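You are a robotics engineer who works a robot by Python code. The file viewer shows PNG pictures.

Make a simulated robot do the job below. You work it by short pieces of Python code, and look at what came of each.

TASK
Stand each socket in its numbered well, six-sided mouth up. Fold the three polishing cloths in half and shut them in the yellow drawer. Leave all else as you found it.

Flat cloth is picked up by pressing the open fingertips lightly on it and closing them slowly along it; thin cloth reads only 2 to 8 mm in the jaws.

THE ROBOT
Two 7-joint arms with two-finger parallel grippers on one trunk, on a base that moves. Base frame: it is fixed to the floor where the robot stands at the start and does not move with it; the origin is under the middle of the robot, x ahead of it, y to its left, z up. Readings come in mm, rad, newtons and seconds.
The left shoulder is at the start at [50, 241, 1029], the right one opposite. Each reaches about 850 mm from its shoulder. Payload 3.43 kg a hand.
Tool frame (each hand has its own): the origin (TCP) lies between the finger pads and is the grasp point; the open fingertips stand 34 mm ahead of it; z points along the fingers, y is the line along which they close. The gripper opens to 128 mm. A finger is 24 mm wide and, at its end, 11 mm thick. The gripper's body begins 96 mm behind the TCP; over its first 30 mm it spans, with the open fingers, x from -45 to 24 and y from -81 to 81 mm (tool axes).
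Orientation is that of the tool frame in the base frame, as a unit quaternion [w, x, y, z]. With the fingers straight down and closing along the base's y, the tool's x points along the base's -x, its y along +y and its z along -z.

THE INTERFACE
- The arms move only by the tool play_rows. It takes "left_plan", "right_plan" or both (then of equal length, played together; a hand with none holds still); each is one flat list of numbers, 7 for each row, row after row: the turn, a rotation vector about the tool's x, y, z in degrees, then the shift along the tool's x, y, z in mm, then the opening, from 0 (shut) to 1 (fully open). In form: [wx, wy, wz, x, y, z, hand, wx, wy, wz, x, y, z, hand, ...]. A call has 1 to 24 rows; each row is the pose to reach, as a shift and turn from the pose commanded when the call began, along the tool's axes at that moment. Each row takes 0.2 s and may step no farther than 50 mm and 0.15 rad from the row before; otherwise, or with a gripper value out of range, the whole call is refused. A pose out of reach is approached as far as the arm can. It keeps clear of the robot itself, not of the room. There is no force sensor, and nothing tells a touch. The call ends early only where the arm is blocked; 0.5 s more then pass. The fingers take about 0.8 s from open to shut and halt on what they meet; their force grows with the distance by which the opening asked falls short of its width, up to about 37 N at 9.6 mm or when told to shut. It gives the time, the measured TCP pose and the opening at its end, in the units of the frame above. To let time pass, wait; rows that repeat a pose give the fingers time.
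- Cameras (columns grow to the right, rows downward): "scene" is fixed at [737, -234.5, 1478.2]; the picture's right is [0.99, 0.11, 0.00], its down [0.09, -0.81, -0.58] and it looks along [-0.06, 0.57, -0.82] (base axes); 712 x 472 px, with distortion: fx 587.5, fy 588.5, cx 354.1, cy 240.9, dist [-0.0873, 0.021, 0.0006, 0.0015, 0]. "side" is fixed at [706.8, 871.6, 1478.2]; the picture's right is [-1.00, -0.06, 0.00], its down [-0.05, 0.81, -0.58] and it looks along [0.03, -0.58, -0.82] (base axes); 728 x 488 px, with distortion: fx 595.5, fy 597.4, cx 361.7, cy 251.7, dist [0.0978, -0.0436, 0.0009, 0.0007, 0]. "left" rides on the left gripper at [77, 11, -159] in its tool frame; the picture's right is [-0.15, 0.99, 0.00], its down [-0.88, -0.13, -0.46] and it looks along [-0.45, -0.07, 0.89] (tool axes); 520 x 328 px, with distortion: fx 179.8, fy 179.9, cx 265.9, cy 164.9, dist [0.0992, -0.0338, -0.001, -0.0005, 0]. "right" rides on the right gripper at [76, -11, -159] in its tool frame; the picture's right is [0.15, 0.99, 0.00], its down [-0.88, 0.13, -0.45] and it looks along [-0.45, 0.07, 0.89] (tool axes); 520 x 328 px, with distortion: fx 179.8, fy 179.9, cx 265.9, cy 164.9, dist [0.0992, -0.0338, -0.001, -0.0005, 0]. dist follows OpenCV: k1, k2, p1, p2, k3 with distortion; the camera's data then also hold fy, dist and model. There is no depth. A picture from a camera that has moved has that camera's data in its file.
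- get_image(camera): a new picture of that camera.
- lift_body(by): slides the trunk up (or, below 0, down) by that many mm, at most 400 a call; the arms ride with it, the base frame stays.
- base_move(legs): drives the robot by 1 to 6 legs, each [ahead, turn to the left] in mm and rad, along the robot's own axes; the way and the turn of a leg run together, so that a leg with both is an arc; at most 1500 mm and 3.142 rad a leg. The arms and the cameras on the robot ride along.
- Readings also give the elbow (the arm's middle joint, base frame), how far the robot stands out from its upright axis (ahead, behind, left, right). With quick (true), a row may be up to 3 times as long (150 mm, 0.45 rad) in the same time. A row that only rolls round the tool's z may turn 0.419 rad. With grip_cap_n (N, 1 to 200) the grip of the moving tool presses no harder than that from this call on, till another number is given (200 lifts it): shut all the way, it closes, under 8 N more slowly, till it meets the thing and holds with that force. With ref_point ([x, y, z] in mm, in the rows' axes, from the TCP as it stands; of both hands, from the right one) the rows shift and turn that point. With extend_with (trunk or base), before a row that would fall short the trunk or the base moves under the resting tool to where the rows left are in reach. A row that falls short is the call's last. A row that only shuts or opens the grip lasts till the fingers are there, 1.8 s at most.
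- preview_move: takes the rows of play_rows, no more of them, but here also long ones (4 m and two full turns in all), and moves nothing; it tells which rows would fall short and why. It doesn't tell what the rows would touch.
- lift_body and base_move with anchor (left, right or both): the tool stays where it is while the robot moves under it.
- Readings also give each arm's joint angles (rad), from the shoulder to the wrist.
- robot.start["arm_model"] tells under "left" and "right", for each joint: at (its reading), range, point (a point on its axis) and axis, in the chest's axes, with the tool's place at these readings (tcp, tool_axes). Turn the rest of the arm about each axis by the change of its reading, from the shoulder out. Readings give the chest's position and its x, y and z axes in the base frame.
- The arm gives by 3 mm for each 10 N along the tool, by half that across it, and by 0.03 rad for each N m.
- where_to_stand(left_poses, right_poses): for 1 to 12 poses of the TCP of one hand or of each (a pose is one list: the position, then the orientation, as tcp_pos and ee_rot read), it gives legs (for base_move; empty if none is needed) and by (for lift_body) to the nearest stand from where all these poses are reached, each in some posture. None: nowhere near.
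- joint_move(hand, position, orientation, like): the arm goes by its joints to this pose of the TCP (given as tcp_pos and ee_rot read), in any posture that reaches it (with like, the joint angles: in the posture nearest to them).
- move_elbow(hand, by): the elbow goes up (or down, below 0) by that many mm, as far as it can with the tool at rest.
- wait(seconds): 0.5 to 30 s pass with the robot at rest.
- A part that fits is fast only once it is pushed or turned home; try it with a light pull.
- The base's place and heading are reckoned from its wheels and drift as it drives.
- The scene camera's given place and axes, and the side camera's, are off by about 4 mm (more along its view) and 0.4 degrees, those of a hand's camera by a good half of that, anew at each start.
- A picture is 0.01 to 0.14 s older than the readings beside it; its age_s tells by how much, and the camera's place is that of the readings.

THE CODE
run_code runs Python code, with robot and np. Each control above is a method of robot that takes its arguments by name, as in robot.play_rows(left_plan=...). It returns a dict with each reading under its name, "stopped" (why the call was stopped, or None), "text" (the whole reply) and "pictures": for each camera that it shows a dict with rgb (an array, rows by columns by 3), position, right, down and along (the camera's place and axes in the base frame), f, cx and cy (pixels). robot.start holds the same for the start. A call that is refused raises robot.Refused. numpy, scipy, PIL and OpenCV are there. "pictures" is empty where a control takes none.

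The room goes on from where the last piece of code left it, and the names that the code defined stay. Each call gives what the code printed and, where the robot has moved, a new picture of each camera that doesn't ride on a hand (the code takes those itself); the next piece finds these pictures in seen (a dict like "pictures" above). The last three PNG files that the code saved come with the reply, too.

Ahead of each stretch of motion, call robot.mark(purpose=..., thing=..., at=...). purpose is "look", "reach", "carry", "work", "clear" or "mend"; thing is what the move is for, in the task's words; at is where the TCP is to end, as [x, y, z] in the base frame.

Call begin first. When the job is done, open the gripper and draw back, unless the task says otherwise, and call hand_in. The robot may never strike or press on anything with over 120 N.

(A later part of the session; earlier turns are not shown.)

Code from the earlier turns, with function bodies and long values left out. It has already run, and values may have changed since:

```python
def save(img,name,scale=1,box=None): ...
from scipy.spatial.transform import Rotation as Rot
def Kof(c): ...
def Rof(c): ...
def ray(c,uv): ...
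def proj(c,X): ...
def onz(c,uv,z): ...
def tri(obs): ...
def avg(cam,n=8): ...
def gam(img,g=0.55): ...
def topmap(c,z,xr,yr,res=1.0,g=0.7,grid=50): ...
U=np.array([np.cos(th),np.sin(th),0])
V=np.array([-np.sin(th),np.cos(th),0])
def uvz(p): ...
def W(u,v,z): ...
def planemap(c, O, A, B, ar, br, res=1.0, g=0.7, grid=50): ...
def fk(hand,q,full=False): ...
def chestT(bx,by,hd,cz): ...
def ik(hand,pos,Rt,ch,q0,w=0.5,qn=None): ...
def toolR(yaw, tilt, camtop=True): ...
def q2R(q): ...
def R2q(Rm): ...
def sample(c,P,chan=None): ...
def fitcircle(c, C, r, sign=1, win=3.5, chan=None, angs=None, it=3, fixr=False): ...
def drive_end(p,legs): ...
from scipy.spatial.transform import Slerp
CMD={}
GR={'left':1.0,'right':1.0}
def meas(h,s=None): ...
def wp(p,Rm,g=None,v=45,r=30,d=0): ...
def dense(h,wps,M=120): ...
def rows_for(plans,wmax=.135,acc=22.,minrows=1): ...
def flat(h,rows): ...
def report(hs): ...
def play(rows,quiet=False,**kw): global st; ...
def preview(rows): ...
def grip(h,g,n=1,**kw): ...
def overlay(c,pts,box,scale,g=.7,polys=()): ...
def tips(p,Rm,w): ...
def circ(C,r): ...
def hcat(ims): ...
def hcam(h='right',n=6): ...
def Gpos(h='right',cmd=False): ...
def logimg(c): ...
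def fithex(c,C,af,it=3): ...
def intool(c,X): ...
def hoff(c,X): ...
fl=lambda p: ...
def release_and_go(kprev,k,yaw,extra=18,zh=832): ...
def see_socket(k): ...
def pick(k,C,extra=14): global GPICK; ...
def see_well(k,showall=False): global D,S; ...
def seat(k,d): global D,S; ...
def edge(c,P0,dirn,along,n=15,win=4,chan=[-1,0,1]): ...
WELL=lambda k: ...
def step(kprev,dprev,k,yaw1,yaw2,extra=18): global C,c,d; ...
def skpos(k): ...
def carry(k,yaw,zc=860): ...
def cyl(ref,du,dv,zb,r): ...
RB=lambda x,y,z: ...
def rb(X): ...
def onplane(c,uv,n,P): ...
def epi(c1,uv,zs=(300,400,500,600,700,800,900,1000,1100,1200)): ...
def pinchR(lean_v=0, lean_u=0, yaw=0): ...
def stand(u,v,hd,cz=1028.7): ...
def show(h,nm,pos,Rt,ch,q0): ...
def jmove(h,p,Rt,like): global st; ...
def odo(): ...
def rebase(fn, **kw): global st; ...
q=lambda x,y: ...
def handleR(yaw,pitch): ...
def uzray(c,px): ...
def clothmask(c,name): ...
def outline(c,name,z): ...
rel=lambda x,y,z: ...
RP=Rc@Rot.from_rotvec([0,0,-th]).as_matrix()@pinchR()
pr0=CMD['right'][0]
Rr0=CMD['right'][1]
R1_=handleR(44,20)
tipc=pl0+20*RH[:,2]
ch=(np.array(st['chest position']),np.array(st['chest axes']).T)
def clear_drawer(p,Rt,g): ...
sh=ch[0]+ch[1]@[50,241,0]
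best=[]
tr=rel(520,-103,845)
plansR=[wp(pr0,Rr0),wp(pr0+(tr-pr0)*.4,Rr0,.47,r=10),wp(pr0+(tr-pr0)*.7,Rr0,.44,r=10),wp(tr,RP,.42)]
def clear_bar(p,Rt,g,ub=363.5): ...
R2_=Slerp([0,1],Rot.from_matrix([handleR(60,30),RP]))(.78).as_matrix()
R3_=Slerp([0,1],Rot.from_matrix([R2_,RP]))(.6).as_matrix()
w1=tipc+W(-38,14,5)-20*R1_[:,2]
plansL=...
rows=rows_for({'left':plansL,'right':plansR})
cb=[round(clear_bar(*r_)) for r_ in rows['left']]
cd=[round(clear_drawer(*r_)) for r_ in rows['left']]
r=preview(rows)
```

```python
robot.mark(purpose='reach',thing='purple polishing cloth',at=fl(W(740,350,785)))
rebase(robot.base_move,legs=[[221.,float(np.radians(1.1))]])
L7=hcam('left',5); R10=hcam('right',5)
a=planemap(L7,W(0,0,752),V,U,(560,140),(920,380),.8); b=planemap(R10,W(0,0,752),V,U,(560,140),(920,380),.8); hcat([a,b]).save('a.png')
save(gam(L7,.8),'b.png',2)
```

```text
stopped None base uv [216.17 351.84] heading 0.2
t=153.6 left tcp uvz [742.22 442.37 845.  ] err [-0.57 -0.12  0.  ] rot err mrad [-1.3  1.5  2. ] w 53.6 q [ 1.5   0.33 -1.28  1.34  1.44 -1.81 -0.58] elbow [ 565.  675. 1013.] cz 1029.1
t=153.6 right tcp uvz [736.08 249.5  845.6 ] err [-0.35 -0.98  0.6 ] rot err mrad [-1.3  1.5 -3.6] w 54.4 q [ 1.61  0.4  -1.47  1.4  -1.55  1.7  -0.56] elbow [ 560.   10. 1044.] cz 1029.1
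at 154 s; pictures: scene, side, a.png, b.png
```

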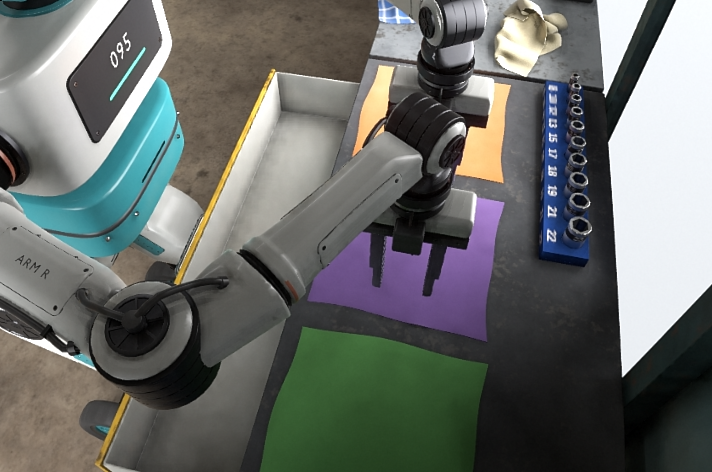

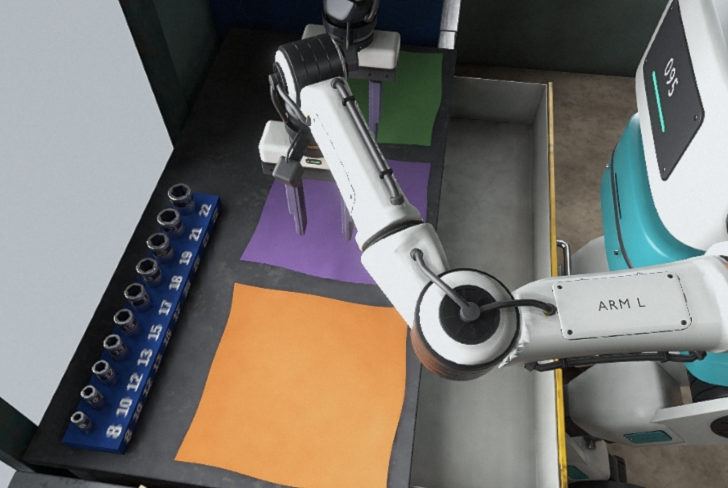

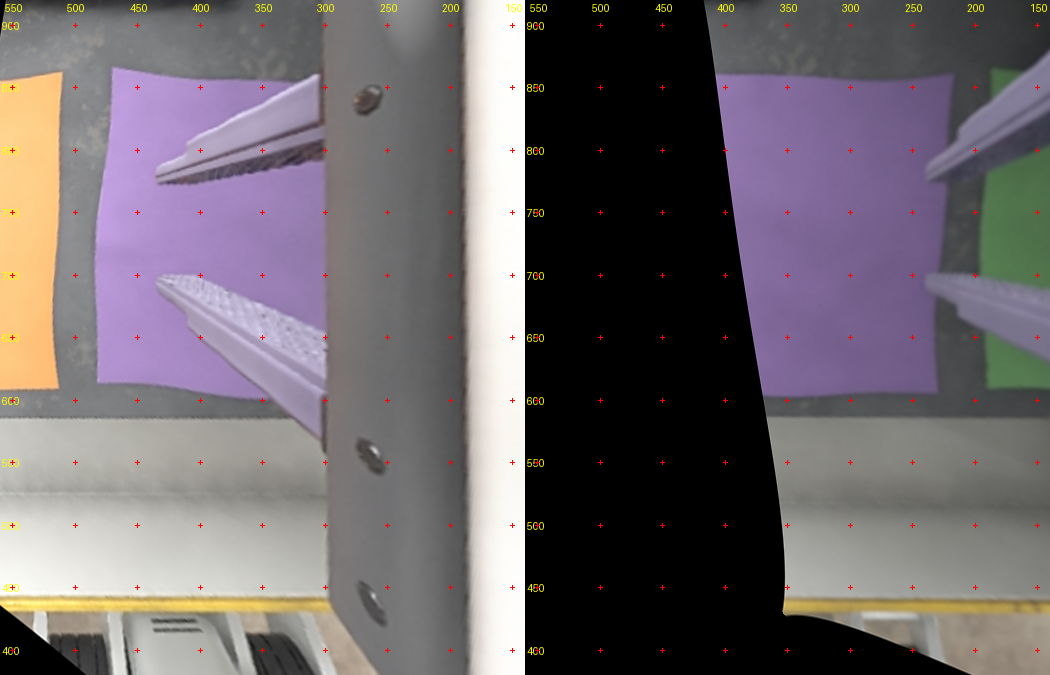

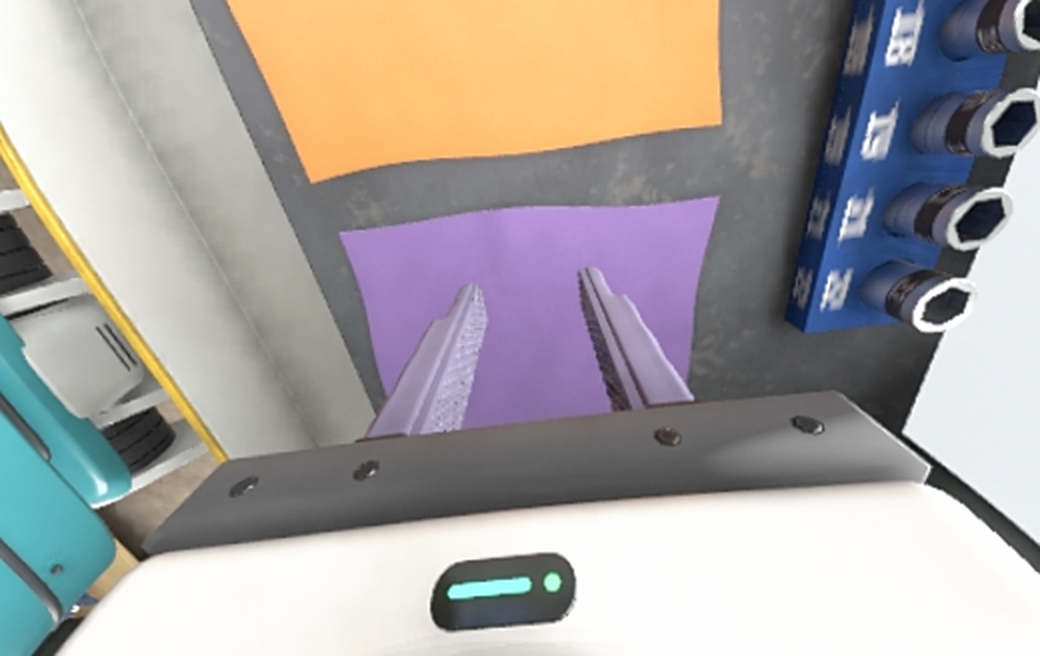

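```python
def span(c,name,v,z=752):
    o_=outline(c,name,z); s_=o_[np.abs(o_[:,1]-v)<3]; return s_[:,0].min(),s_[:,0].max()
print(span(L7,'purple',448),span(R10,'purple',256))
RPy=pinchR(yaw=-2)
PL=W(738.3+.5,448,0); PR=W(733+.3,256+1,0)
def both(wl,wr,**kw): return rows_for({'left':wl,'right':wr},**kw)
zt=784.5
play(both([wp(PL+[0,0,800],RPy,.40,r=0),wp(PL+[0,0,zt],RPy,.40,v=6)],[wp(PR+[0,0,800],RPy,.40,r=0),wp(PR+[0,0,zt],RPy,.40,v=6)]))
L8=hcam('left',4); R11=hcam('right',4)
hcat([overlay(L8,[],(160,70,370,230),3,g=1),overlay(R11,[],(160,70,370,230),3,g=1)]).save('a.png')
```

```text
(np.float64(614.1454769562713), np.float64(862.0508904581756)) (np.float64(605.9001981245156), np.float64(856.1898229006549))
5 rows
t=155.6 left tcp uvz [738.31 447.52 785.3 ] err [-0.49 -0.48  0.8 ] rot err mrad [0.  0.  3.6] w 51.8 q [ 1.39  0.36 -1.32  1.39  1.37 -1.72 -0.61] elbow [559. 685. 981.] cz 1029.2
t=155.6 right tcp uvz [733.33 256.07 786.6 ] err [ 0.03 -0.93  2.1 ] rot err mrad [-4.3 -1.1 -6.4] w 51.1 q [ 1.52  0.4  -1.52  1.42 -1.62  1.6  -0.5 ] elbow [ 562.   11. 1015.] cz 1029.2
at 156 s; pictures: scene, side, a.png
```

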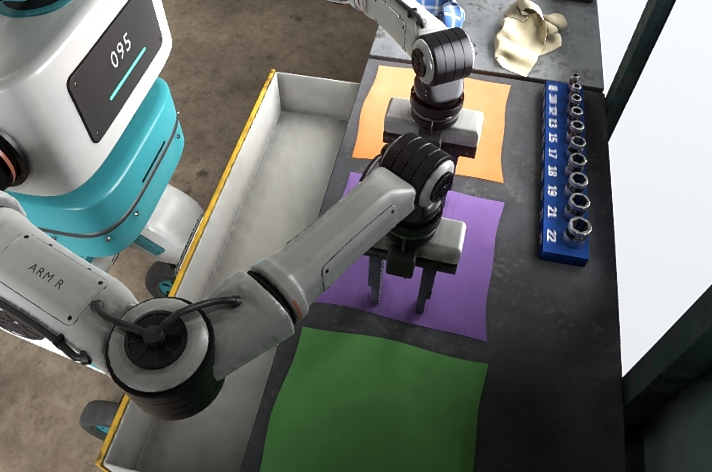

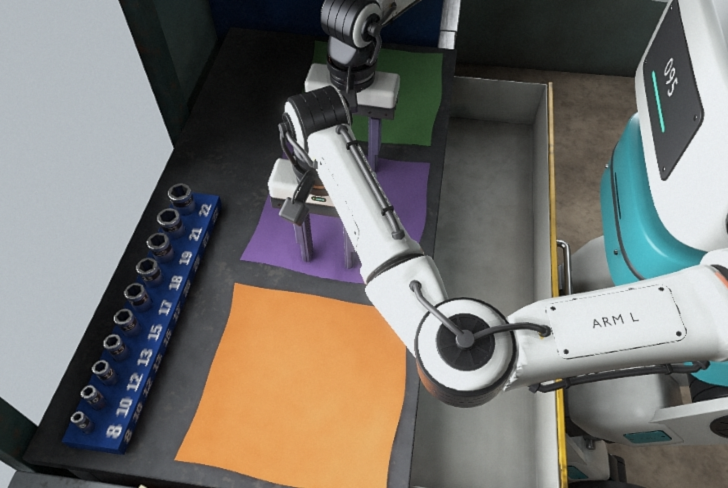

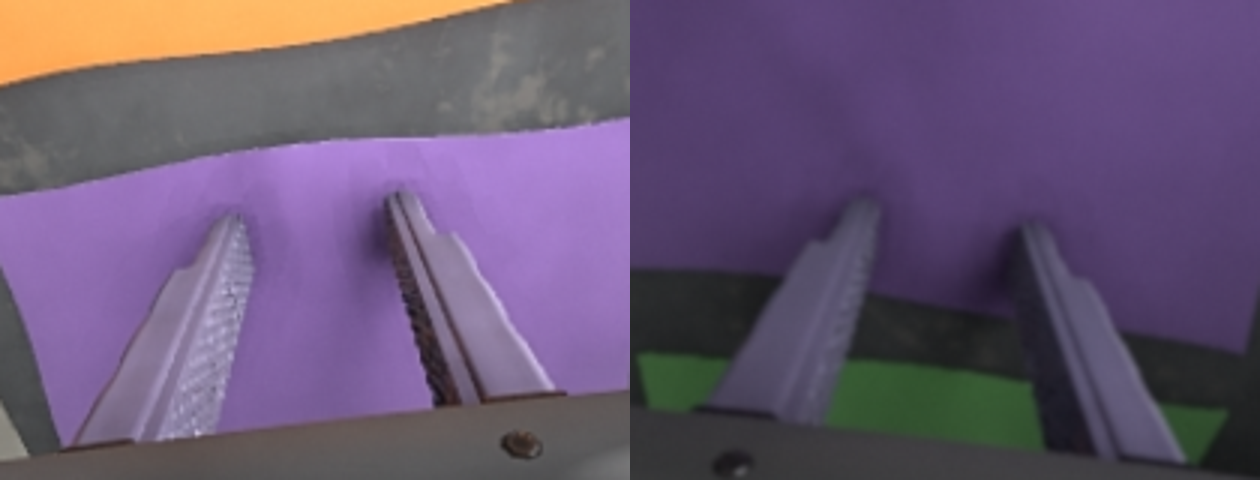

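```python
robot.mark(purpose='work',thing='purple polishing cloth',at=fl(PL+[0,0,785]))
def slowclose(dzl=0,dzr=0,n=9):
    rows={}
    for h,dz in (('left',dzl),('right',dzr)):
        p,Rt=CMD[h]; rows[h]=[(p+[0,0,dz],Rt,GR[h])]*(1 if (dzl or dzr) else 0)+[(p+[0,0,dz],Rt,GR[h]*(1-(i+1)/n)) for i in range(n)]+[(p+[0,0,dz],Rt,0.)]*2
    play(rows,grip_cap_n=200)
def look2(name='a.png'):
    global Lc,Rc_
    Lc=hcam('left',3); Rc_=hcam('right',3)
    hcat([overlay(Lc,[],(110,30,420,240),2,g=.9),overlay(Rc_,[],(110,30,420,240),2,g=.7)]).save(name)
slowclose(-.8,0); look2()
```

```text
12 rows
t=165.2 left tcp uvz [738.31 447.52 784.7 ] err [-0.49 -0.48  1.  ] rot err mrad [0.2 2.8 4.9] w 2.2 q [ 1.39  0.36 -1.32  1.39  1.37 -1.72 -0.61] elbow [559. 685. 980.] cz 1029.1
t=165.2 right tcp uvz [733.21 256.26 786.7 ] err [-0.09 -0.74  2.2 ] rot err mrad [-4.3 -1.1 -0.7] w 0.0 q [ 1.52  0.4  -1.52  1.42 -1.62  1.6  -0.51] elbow [ 562.   11. 1015.] cz 1029.1
at 165 s; pictures: scene, side, a.png
```

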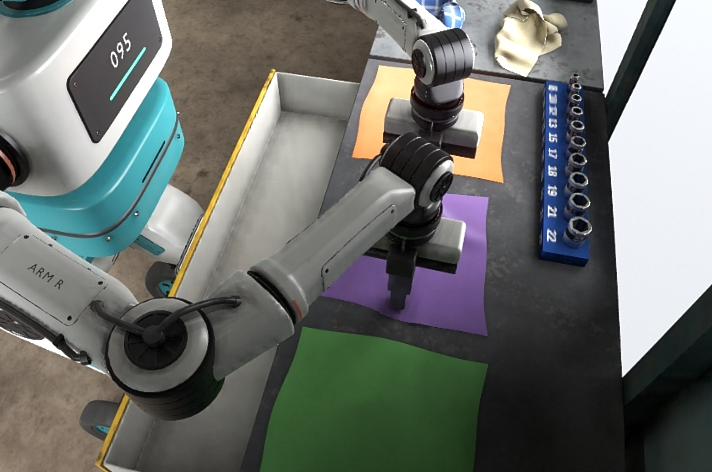

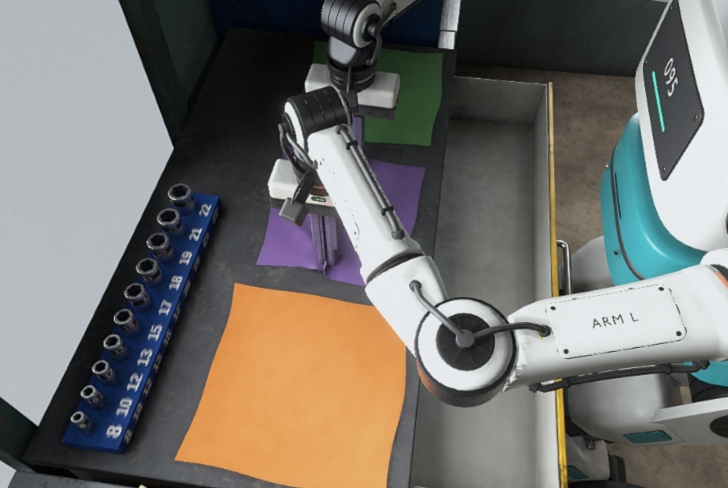

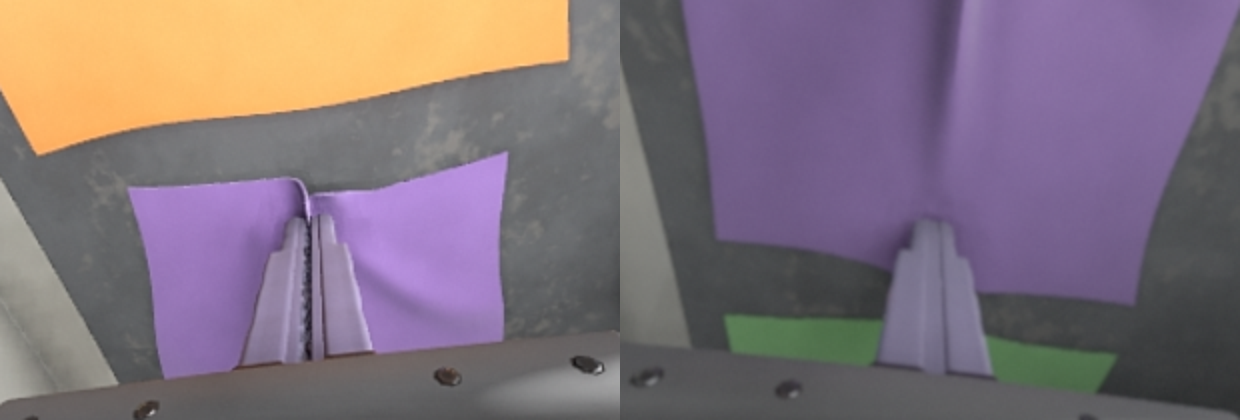

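```python
print(span(Rc_,'purple',262),span(Rc_,'purple',290))
a,b=span(Rc_,'purple',262); um=(a+b)/2+1.3
o_=outline(Rc_,'purple',752); print('right edge v',o_[(np.abs(o_[:,0]-680)<10)][:,1].min(),o_[(np.abs(o_[:,0]-790)<10)][:,1].min())
PR=W(um+.2,259,0); p,Rt=CMD['right']
robot.mark(purpose='mend',thing='purple polishing cloth',at=fl(PR+[0,0,783]))
rows={'right':[(p+[0,0,8],Rt,0.),(p+[0,0,12],Rt,.2),(PR+[0,0,798],Rt,.40),(PR+[0,0,796],Rt,.40),(PR+[0,0,791],Rt,.40),(PR+[0,0,786],Rt,.40),(PR+[0,0,782.3],Rt,.40)]}
play(rows); look2()
```

```text
(np.float64(614.5029317473827), np.float64(854.5055782939278)) (np.float64(616.5539236521962), np.float64(851.484089319667))
right edge v 238.04140614816924 225.0508515995043
7 rows
t=166.9 right tcp uvz [735.84 258.22 786.6 ] err [-0.17 -0.78  4.3 ] rot err mrad [-5.8 -2.5 -0.7] w 51.5 q [ 1.52  0.39 -1.52  1.41 -1.63  1.6  -0.51] elbow [ 562.   14. 1015.] cz 1029.3
at 167 s; pictures: scene, side, a.png
```

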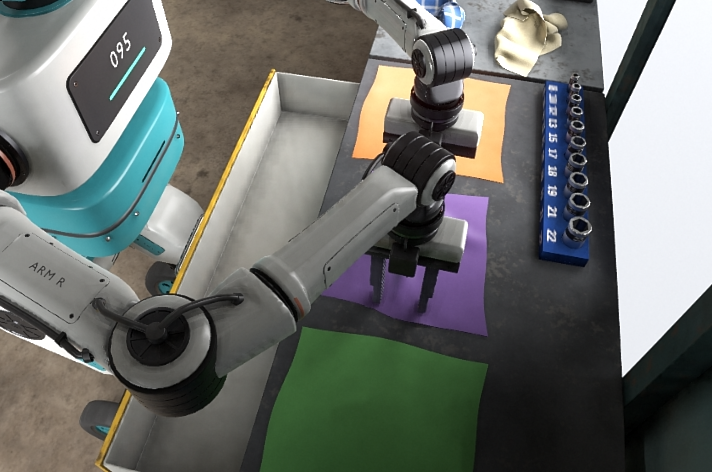

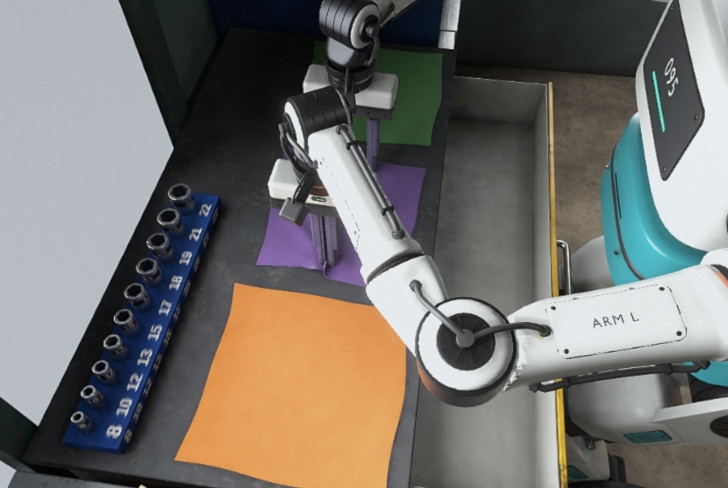

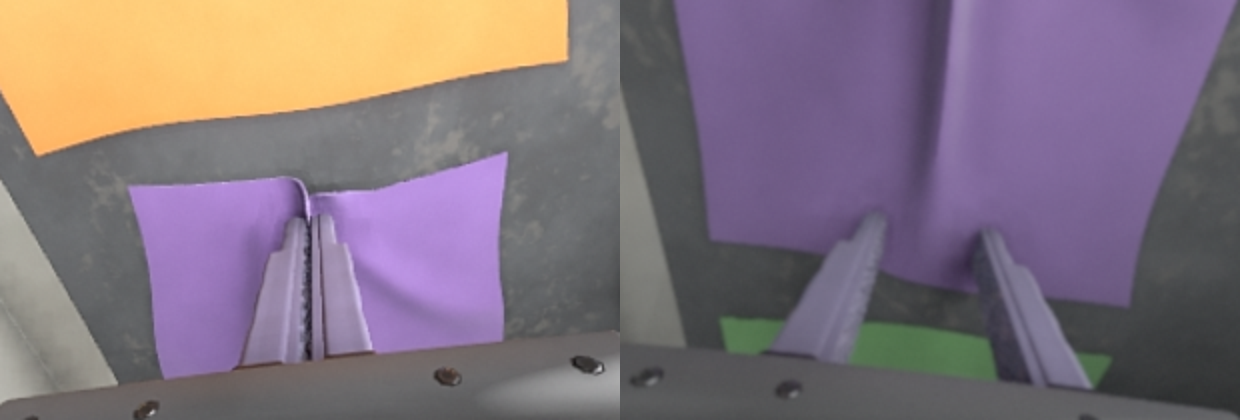

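```python
p,Rt=CMD['right']; s0=span(Rc_,'purple',262)
rows={'right':[(p+[0,0,1.2+.3*i],Rt,.40-.028*(i+1)) for i in range(6)]}
play(rows); look2(); print(s0,span(Rc_,'purple',262))
```

```text
6 rows
t=173.5 right tcp uvz [735.64 258.2  786.7 ] err [-0.36 -0.8   1.7 ] rot err mrad [-3.  -2.6 -0.7] w 30.2 q [ 1.52  0.39 -1.52  1.41 -1.63  1.6  -0.51] elbow [ 562.   14. 1015.] cz 1029.1
(np.float64(613.3785015068804), np.float64(854.3144144748754)) (np.float64(621.6919807140307), np.float64(854.5414626837609))
at 174 s; pictures: scene, side, a.png
```

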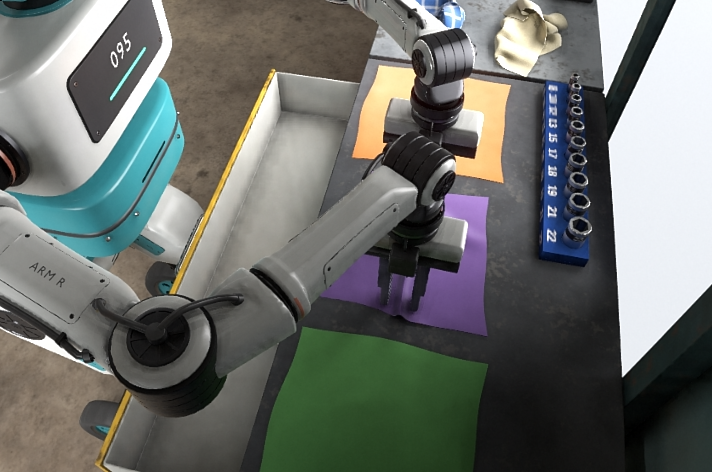

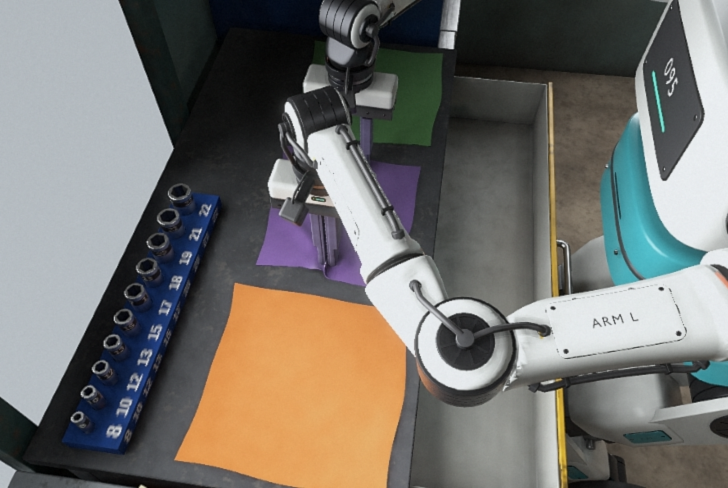

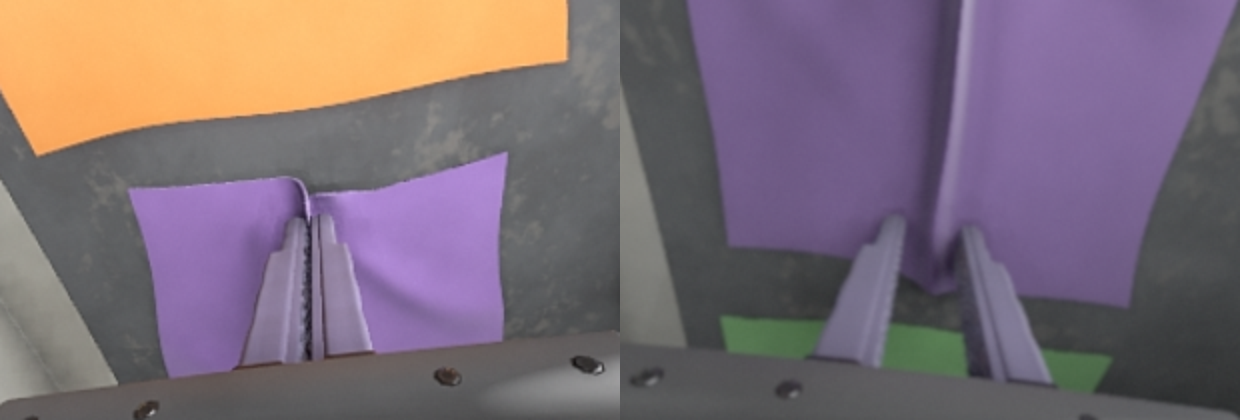

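```python
p,Rt=CMD['right']; g0=GR['right']; y=Rt[:,1]
rows={'right':[(p+y*13*min((i+1)/8,1)+[0,0,-.4],Rt,g0*(1-min((i+1)/8,1))) for i in range(9)]}
play(rows); look2(); print(span(Rc_,'purple',262),span(Lc,'purple',448))
```

```text
9 rows
t=175.4 right tcp uvz [747.47 257.43 786.7 ] err [-1.53 -1.12  2.1 ] rot err mrad [-2.6  3.  -3.6] w 2.5 q [ 1.52  0.36 -1.52  1.34 -1.62  1.6  -0.55] elbow [ 565.   20. 1016.] cz 1029.1
(np.float64(637.6176167723365), np.float64(852.4954395096157)) (np.float64(750.8468721045582), np.float64(839.4148684718705))
at 175 s; pictures: scene, side, a.png
```

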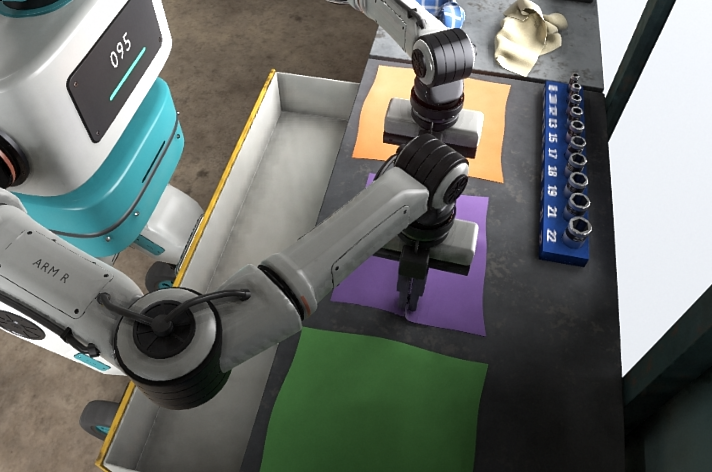

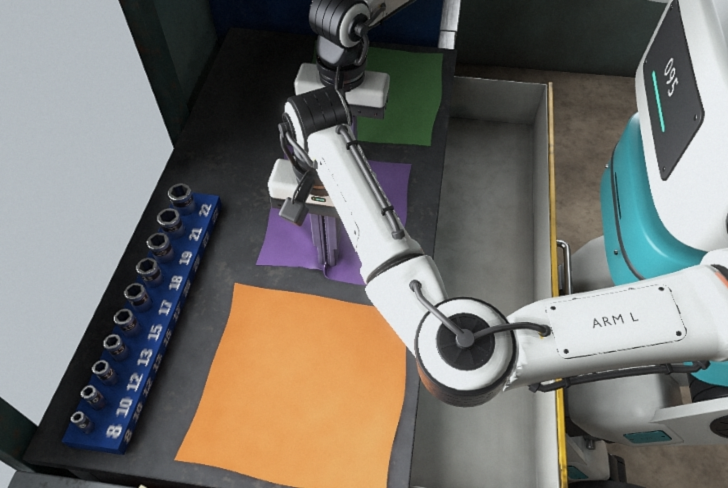

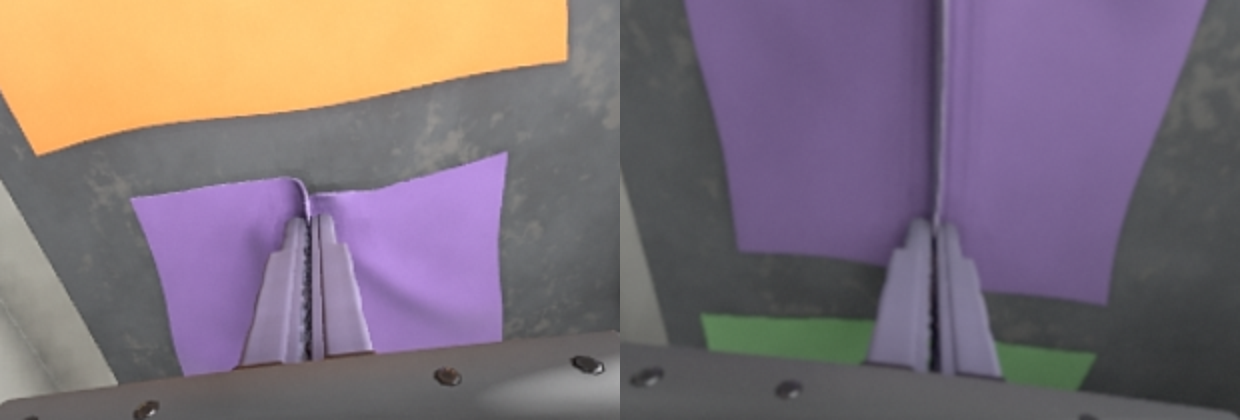

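```python
RP0=pinchR(); pl_,_=CMD['left']; pr_,_=CMD['right']
robot.mark(purpose='work',thing='purple polishing cloth',at=fl(W(548,346,905)))
play(both([wp(W(738,447,915),RP0,v=24,r=30),wp(W(548,441.5,905),RP0,v=30)],[wp(W(740,257,915),RP0,v=24,r=30),wp(W(548,251.5,905),RP0,v=30)],acc=9))
look2(); S=avg('scene',3); D=avg('side',3)
hcat([overlay(S,[],(200,100,400,340),3),overlay(D,[],(370,90,570,330),3)]).save('b.png')
```

```text
14 rows
t=178.7 left tcp uvz [547.72 441.33 905.4 ] err [-0.28 -0.17  0.4 ] rot err mrad [-1.5 -1.3  1.2] w 2.2 q [ 1.79  0.55 -1.41  2.1   1.88 -1.71  0.02] elbow [ 534.  739. 1093.] cz 1029.9
t=178.7 right tcp uvz [548.23 251.4  906.2 ] err [ 0.23 -0.1   1.2 ] rot err mrad [-2.8  0.1 -3.1] w 2.5 q [ 1.78  0.59 -1.39  2.12 -1.26  1.73  0.01] elbow [ 531.  -43. 1089.] cz 1029.9
at 180 s; pictures: scene, side, a.png, b.png
```

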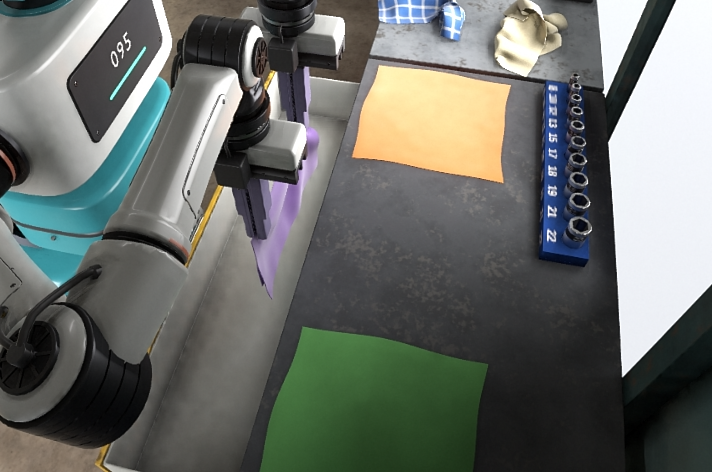

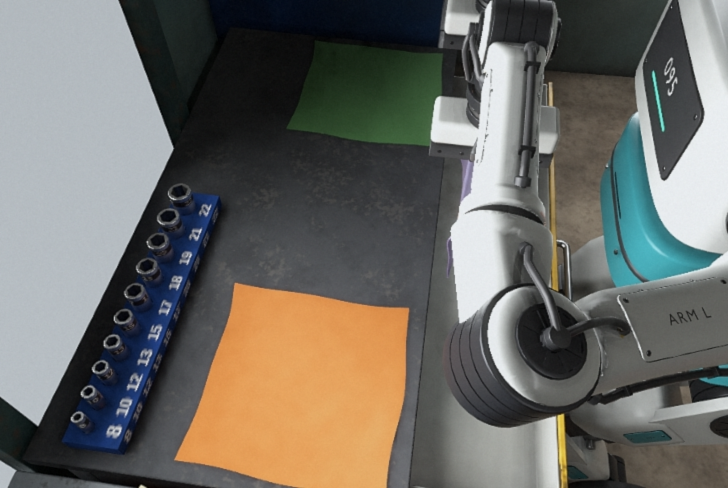

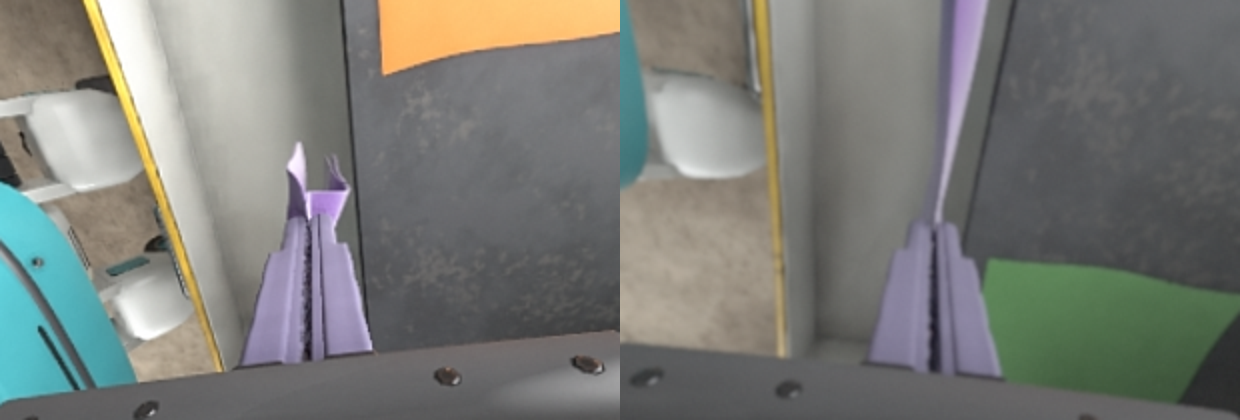

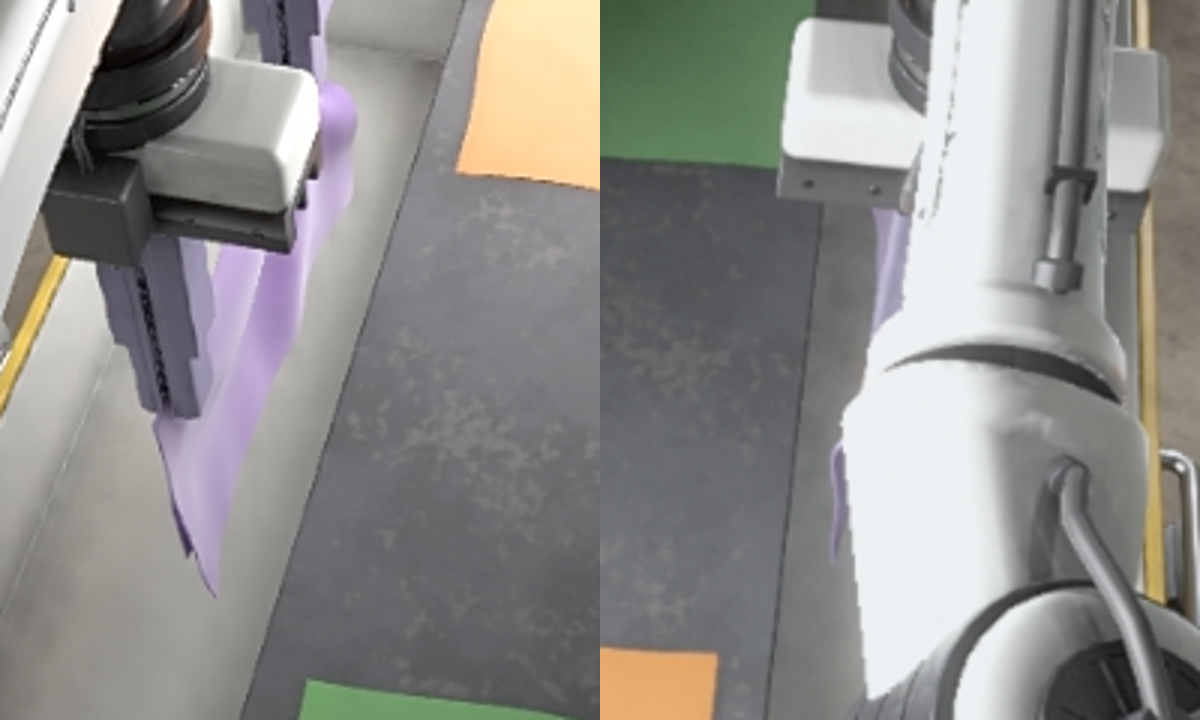

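```python
LAY=[(560,775,30),(562,735,14),(545,724,12),(525,713,12),(505,697,12),(485,674,12),(467,649,12),(457,633,9),(454,628,6)]
def layrows(vl,vr,Rl,Rr,du=0,dz=0,pre=([],[])):
    wl=pre[0]+[wp(W(u+du,vl,z+dz),Rl,v=s,r=10,d=34) for u,z,s in LAY]; wr=pre[1]+[wp(W(u+du,vr,z+dz+1),Rr,v=s,r=10,d=34) for u,z,s in LAY]
    return both(wl,wr,acc=9)
rows=layrows(441.5,251.5,RP0,RP0); r=preview(rows)
if 'fall short' not in r['text']:
    robot.mark(purpose='carry',thing='purple polishing cloth',at=fl(W(454,346,662)))
    play(rows); look2(); S=avg('scene',3); D=avg('side',3)
    hcat([overlay(S,[],(160,120,360,360),3),overlay(D,[],(400,140,600,380),3)]).save('b.png')
```

```text
22 rows: every row is in reach
22 rows
t=184.5 left tcp uvz [453.75 439.61 664.5 ] err [-0.25 -1.89  2.5 ] rot err mrad [-7.1 -1.1  1.2] w 2.2 q [ 1.3   0.5  -1.87  2.35  1.09 -1.44  0.34] elbow [535. 727. 948.] cz 1029.1
t=184.5 right tcp uvz [453.63 251.03 664.5 ] err [-0.37 -0.47  1.5 ] rot err mrad [-1.3  1.5 -3.1] w 2.9 q [ 1.29  0.56 -1.88  2.37 -2.06  1.44  0.32] elbow [530. -35. 949.] cz 1029.1
at 184 s; pictures: scene, side, a.png, b.png
```

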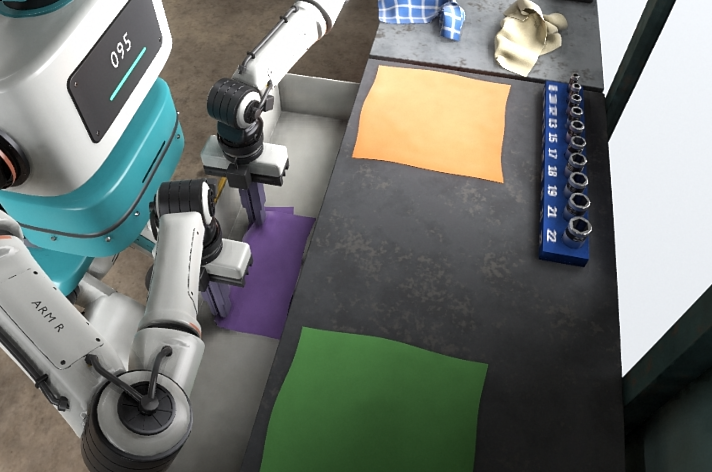

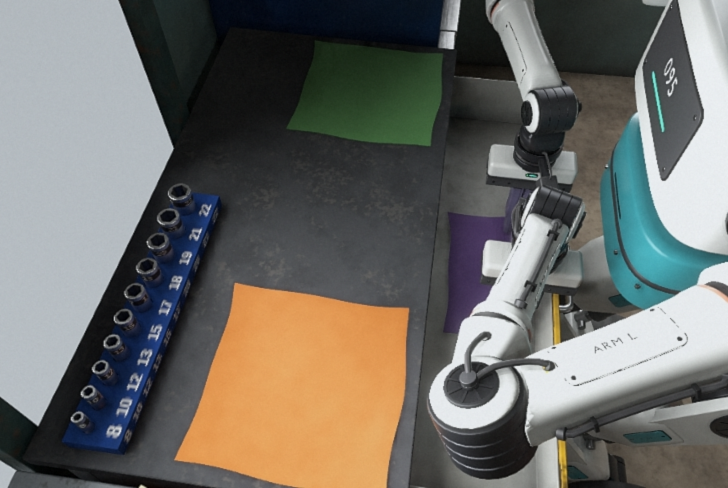

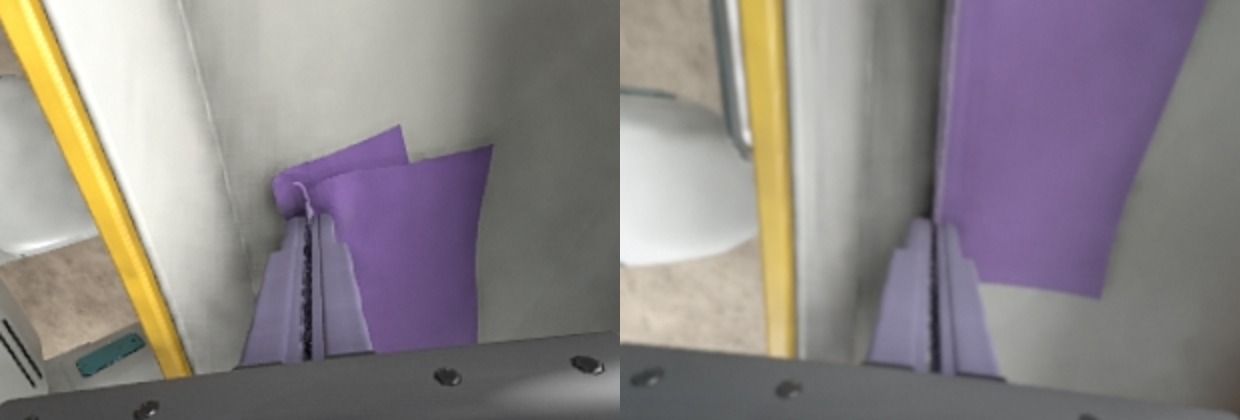

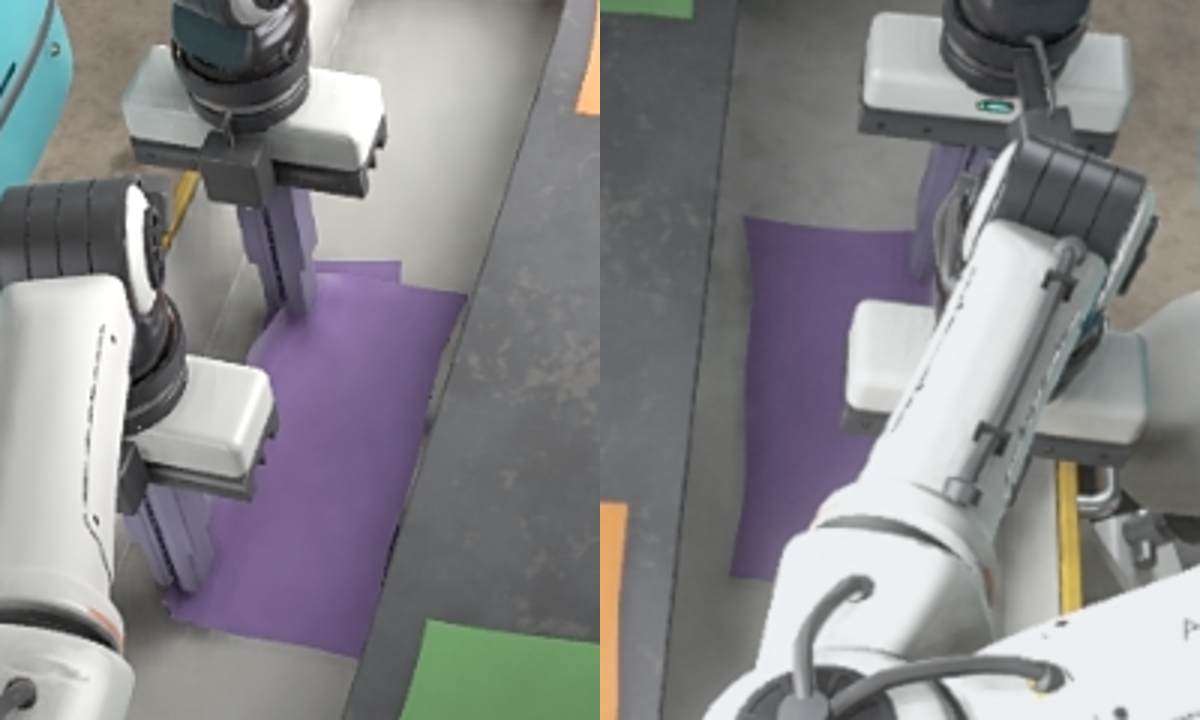

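```python
qq_=lambda x,y:np.array([110+x/2-.25,30+y/2-.25])
for nm,px in (('top corner',(493,144)),('lower corner',(400,124)),('bulge',(272,180))): print(nm,uvz(onz(Lc,qq_(*px),625)))
print('right top corner',uvz(onz(Rc_,qq_(1101-620,297),625)))
hcat([planemap(Lc,W(0,0,625),V,U,(520,300),(600,390),.4,g=.8,grid=25),planemap(Rc_,W(0,0,625),V,U,(400,180),(600,390),.4,g=.7,grid=25)]).save('a.png')
T28=pinchR(0,-28)
rows=both([wp(W(470,441.5,690),pinchR(0,-3),v=25,r=25,d=34),wp(W(545,441.5,745),pinchR(0,-20),v=25,r=15,d=34),wp(W(566,441.5,737),T28,v=14,d=34)],
          [wp(W(470,251.5,690),pinchR(0,-3),v=25,r=25,d=34),wp(W(545,251.5,745),pinchR(0,-20),v=25,r=15,d=34),wp(W(566,251.5,737),T28,v=14,d=34)],acc=9)
r=preview(rows)
```

```text
top corner [551.54 473.68 625.  ]
lower corner [505.06 490.88 625.  ]
bulge [435.36 473.06 625.  ]
right top corner [565.05 225.12 625.  ]
12 rows: every row is in reach
at 184 s; pictures: scene, side, a.png
```

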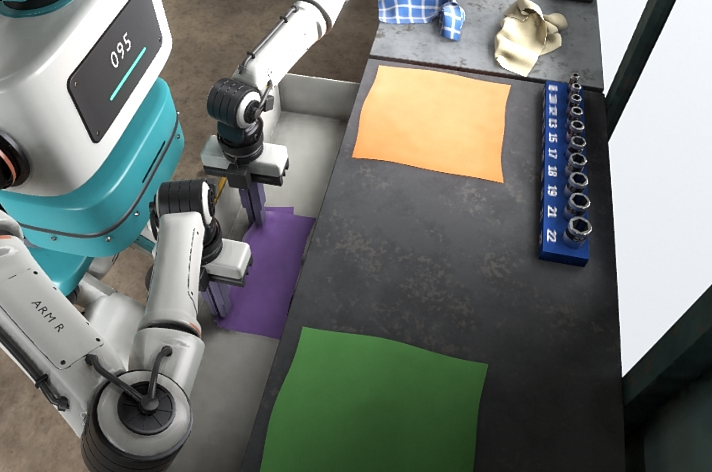

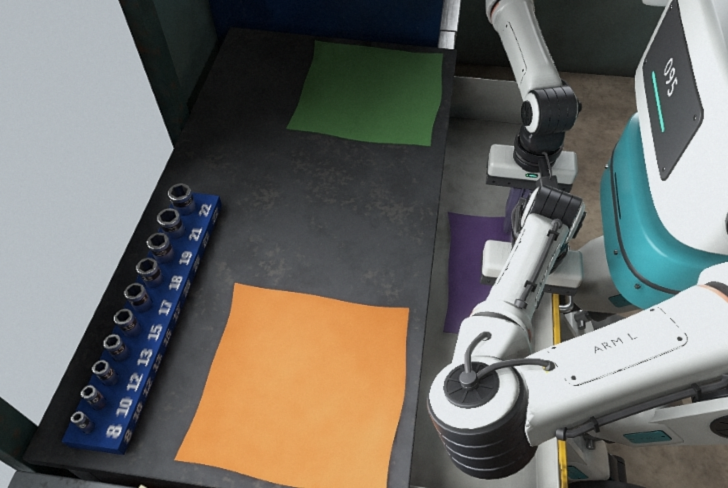

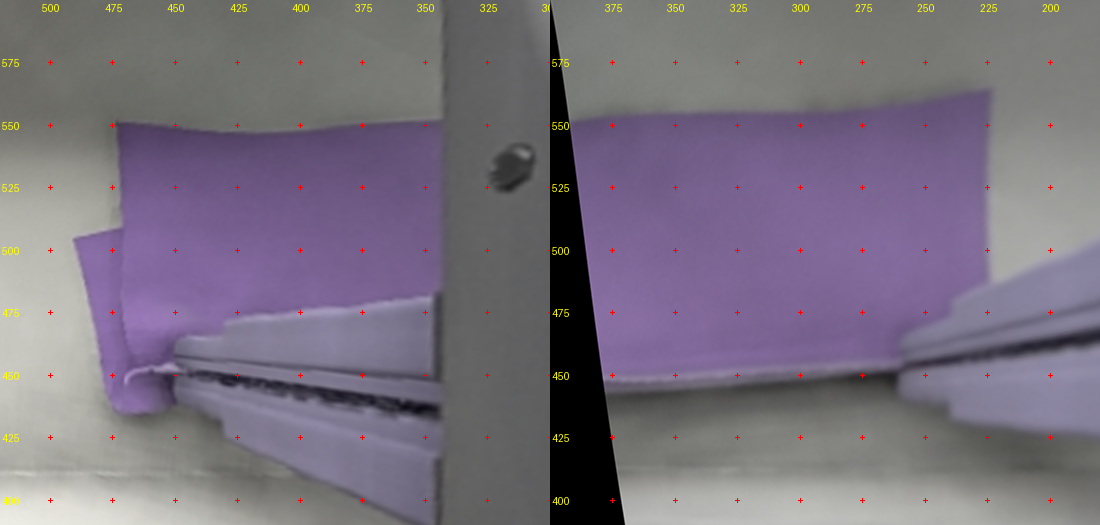

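```python
robot.mark(purpose='mend',thing='purple polishing cloth',at=fl(W(444,346,662)))
play(rows); look2(); S=avg('scene',3); D=avg('side',3)
hcat([overlay(S,[],(200,120,400,360),3),overlay(D,[],(380,140,580,380),3)]).save('b.png')
```

```text
12 rows
t=187.3 left tcp uvz [549.85 441.13 767.  ] err [-0.19 -0.37 -0.02] rot err mrad [-5.1  2.8 -0.1] w 2.2 q [ 1.55  0.47 -1.8   2.48  0.93 -1.65  0.46] elbow [ 550.  718. 1018.] cz 1029.3
t=187.3 right tcp uvz [550.19 250.89 768.2 ] err [ 0.15 -0.61  1.18] rot err mrad [-2.5 -1.5 -5.2] w 2.5 q [ 1.54  0.53 -1.79  2.51 -2.22  1.67  0.44] elbow [ 546.  -27. 1016.] cz 1029.3
at 188 s; pictures: scene, side, a.png, b.png
```

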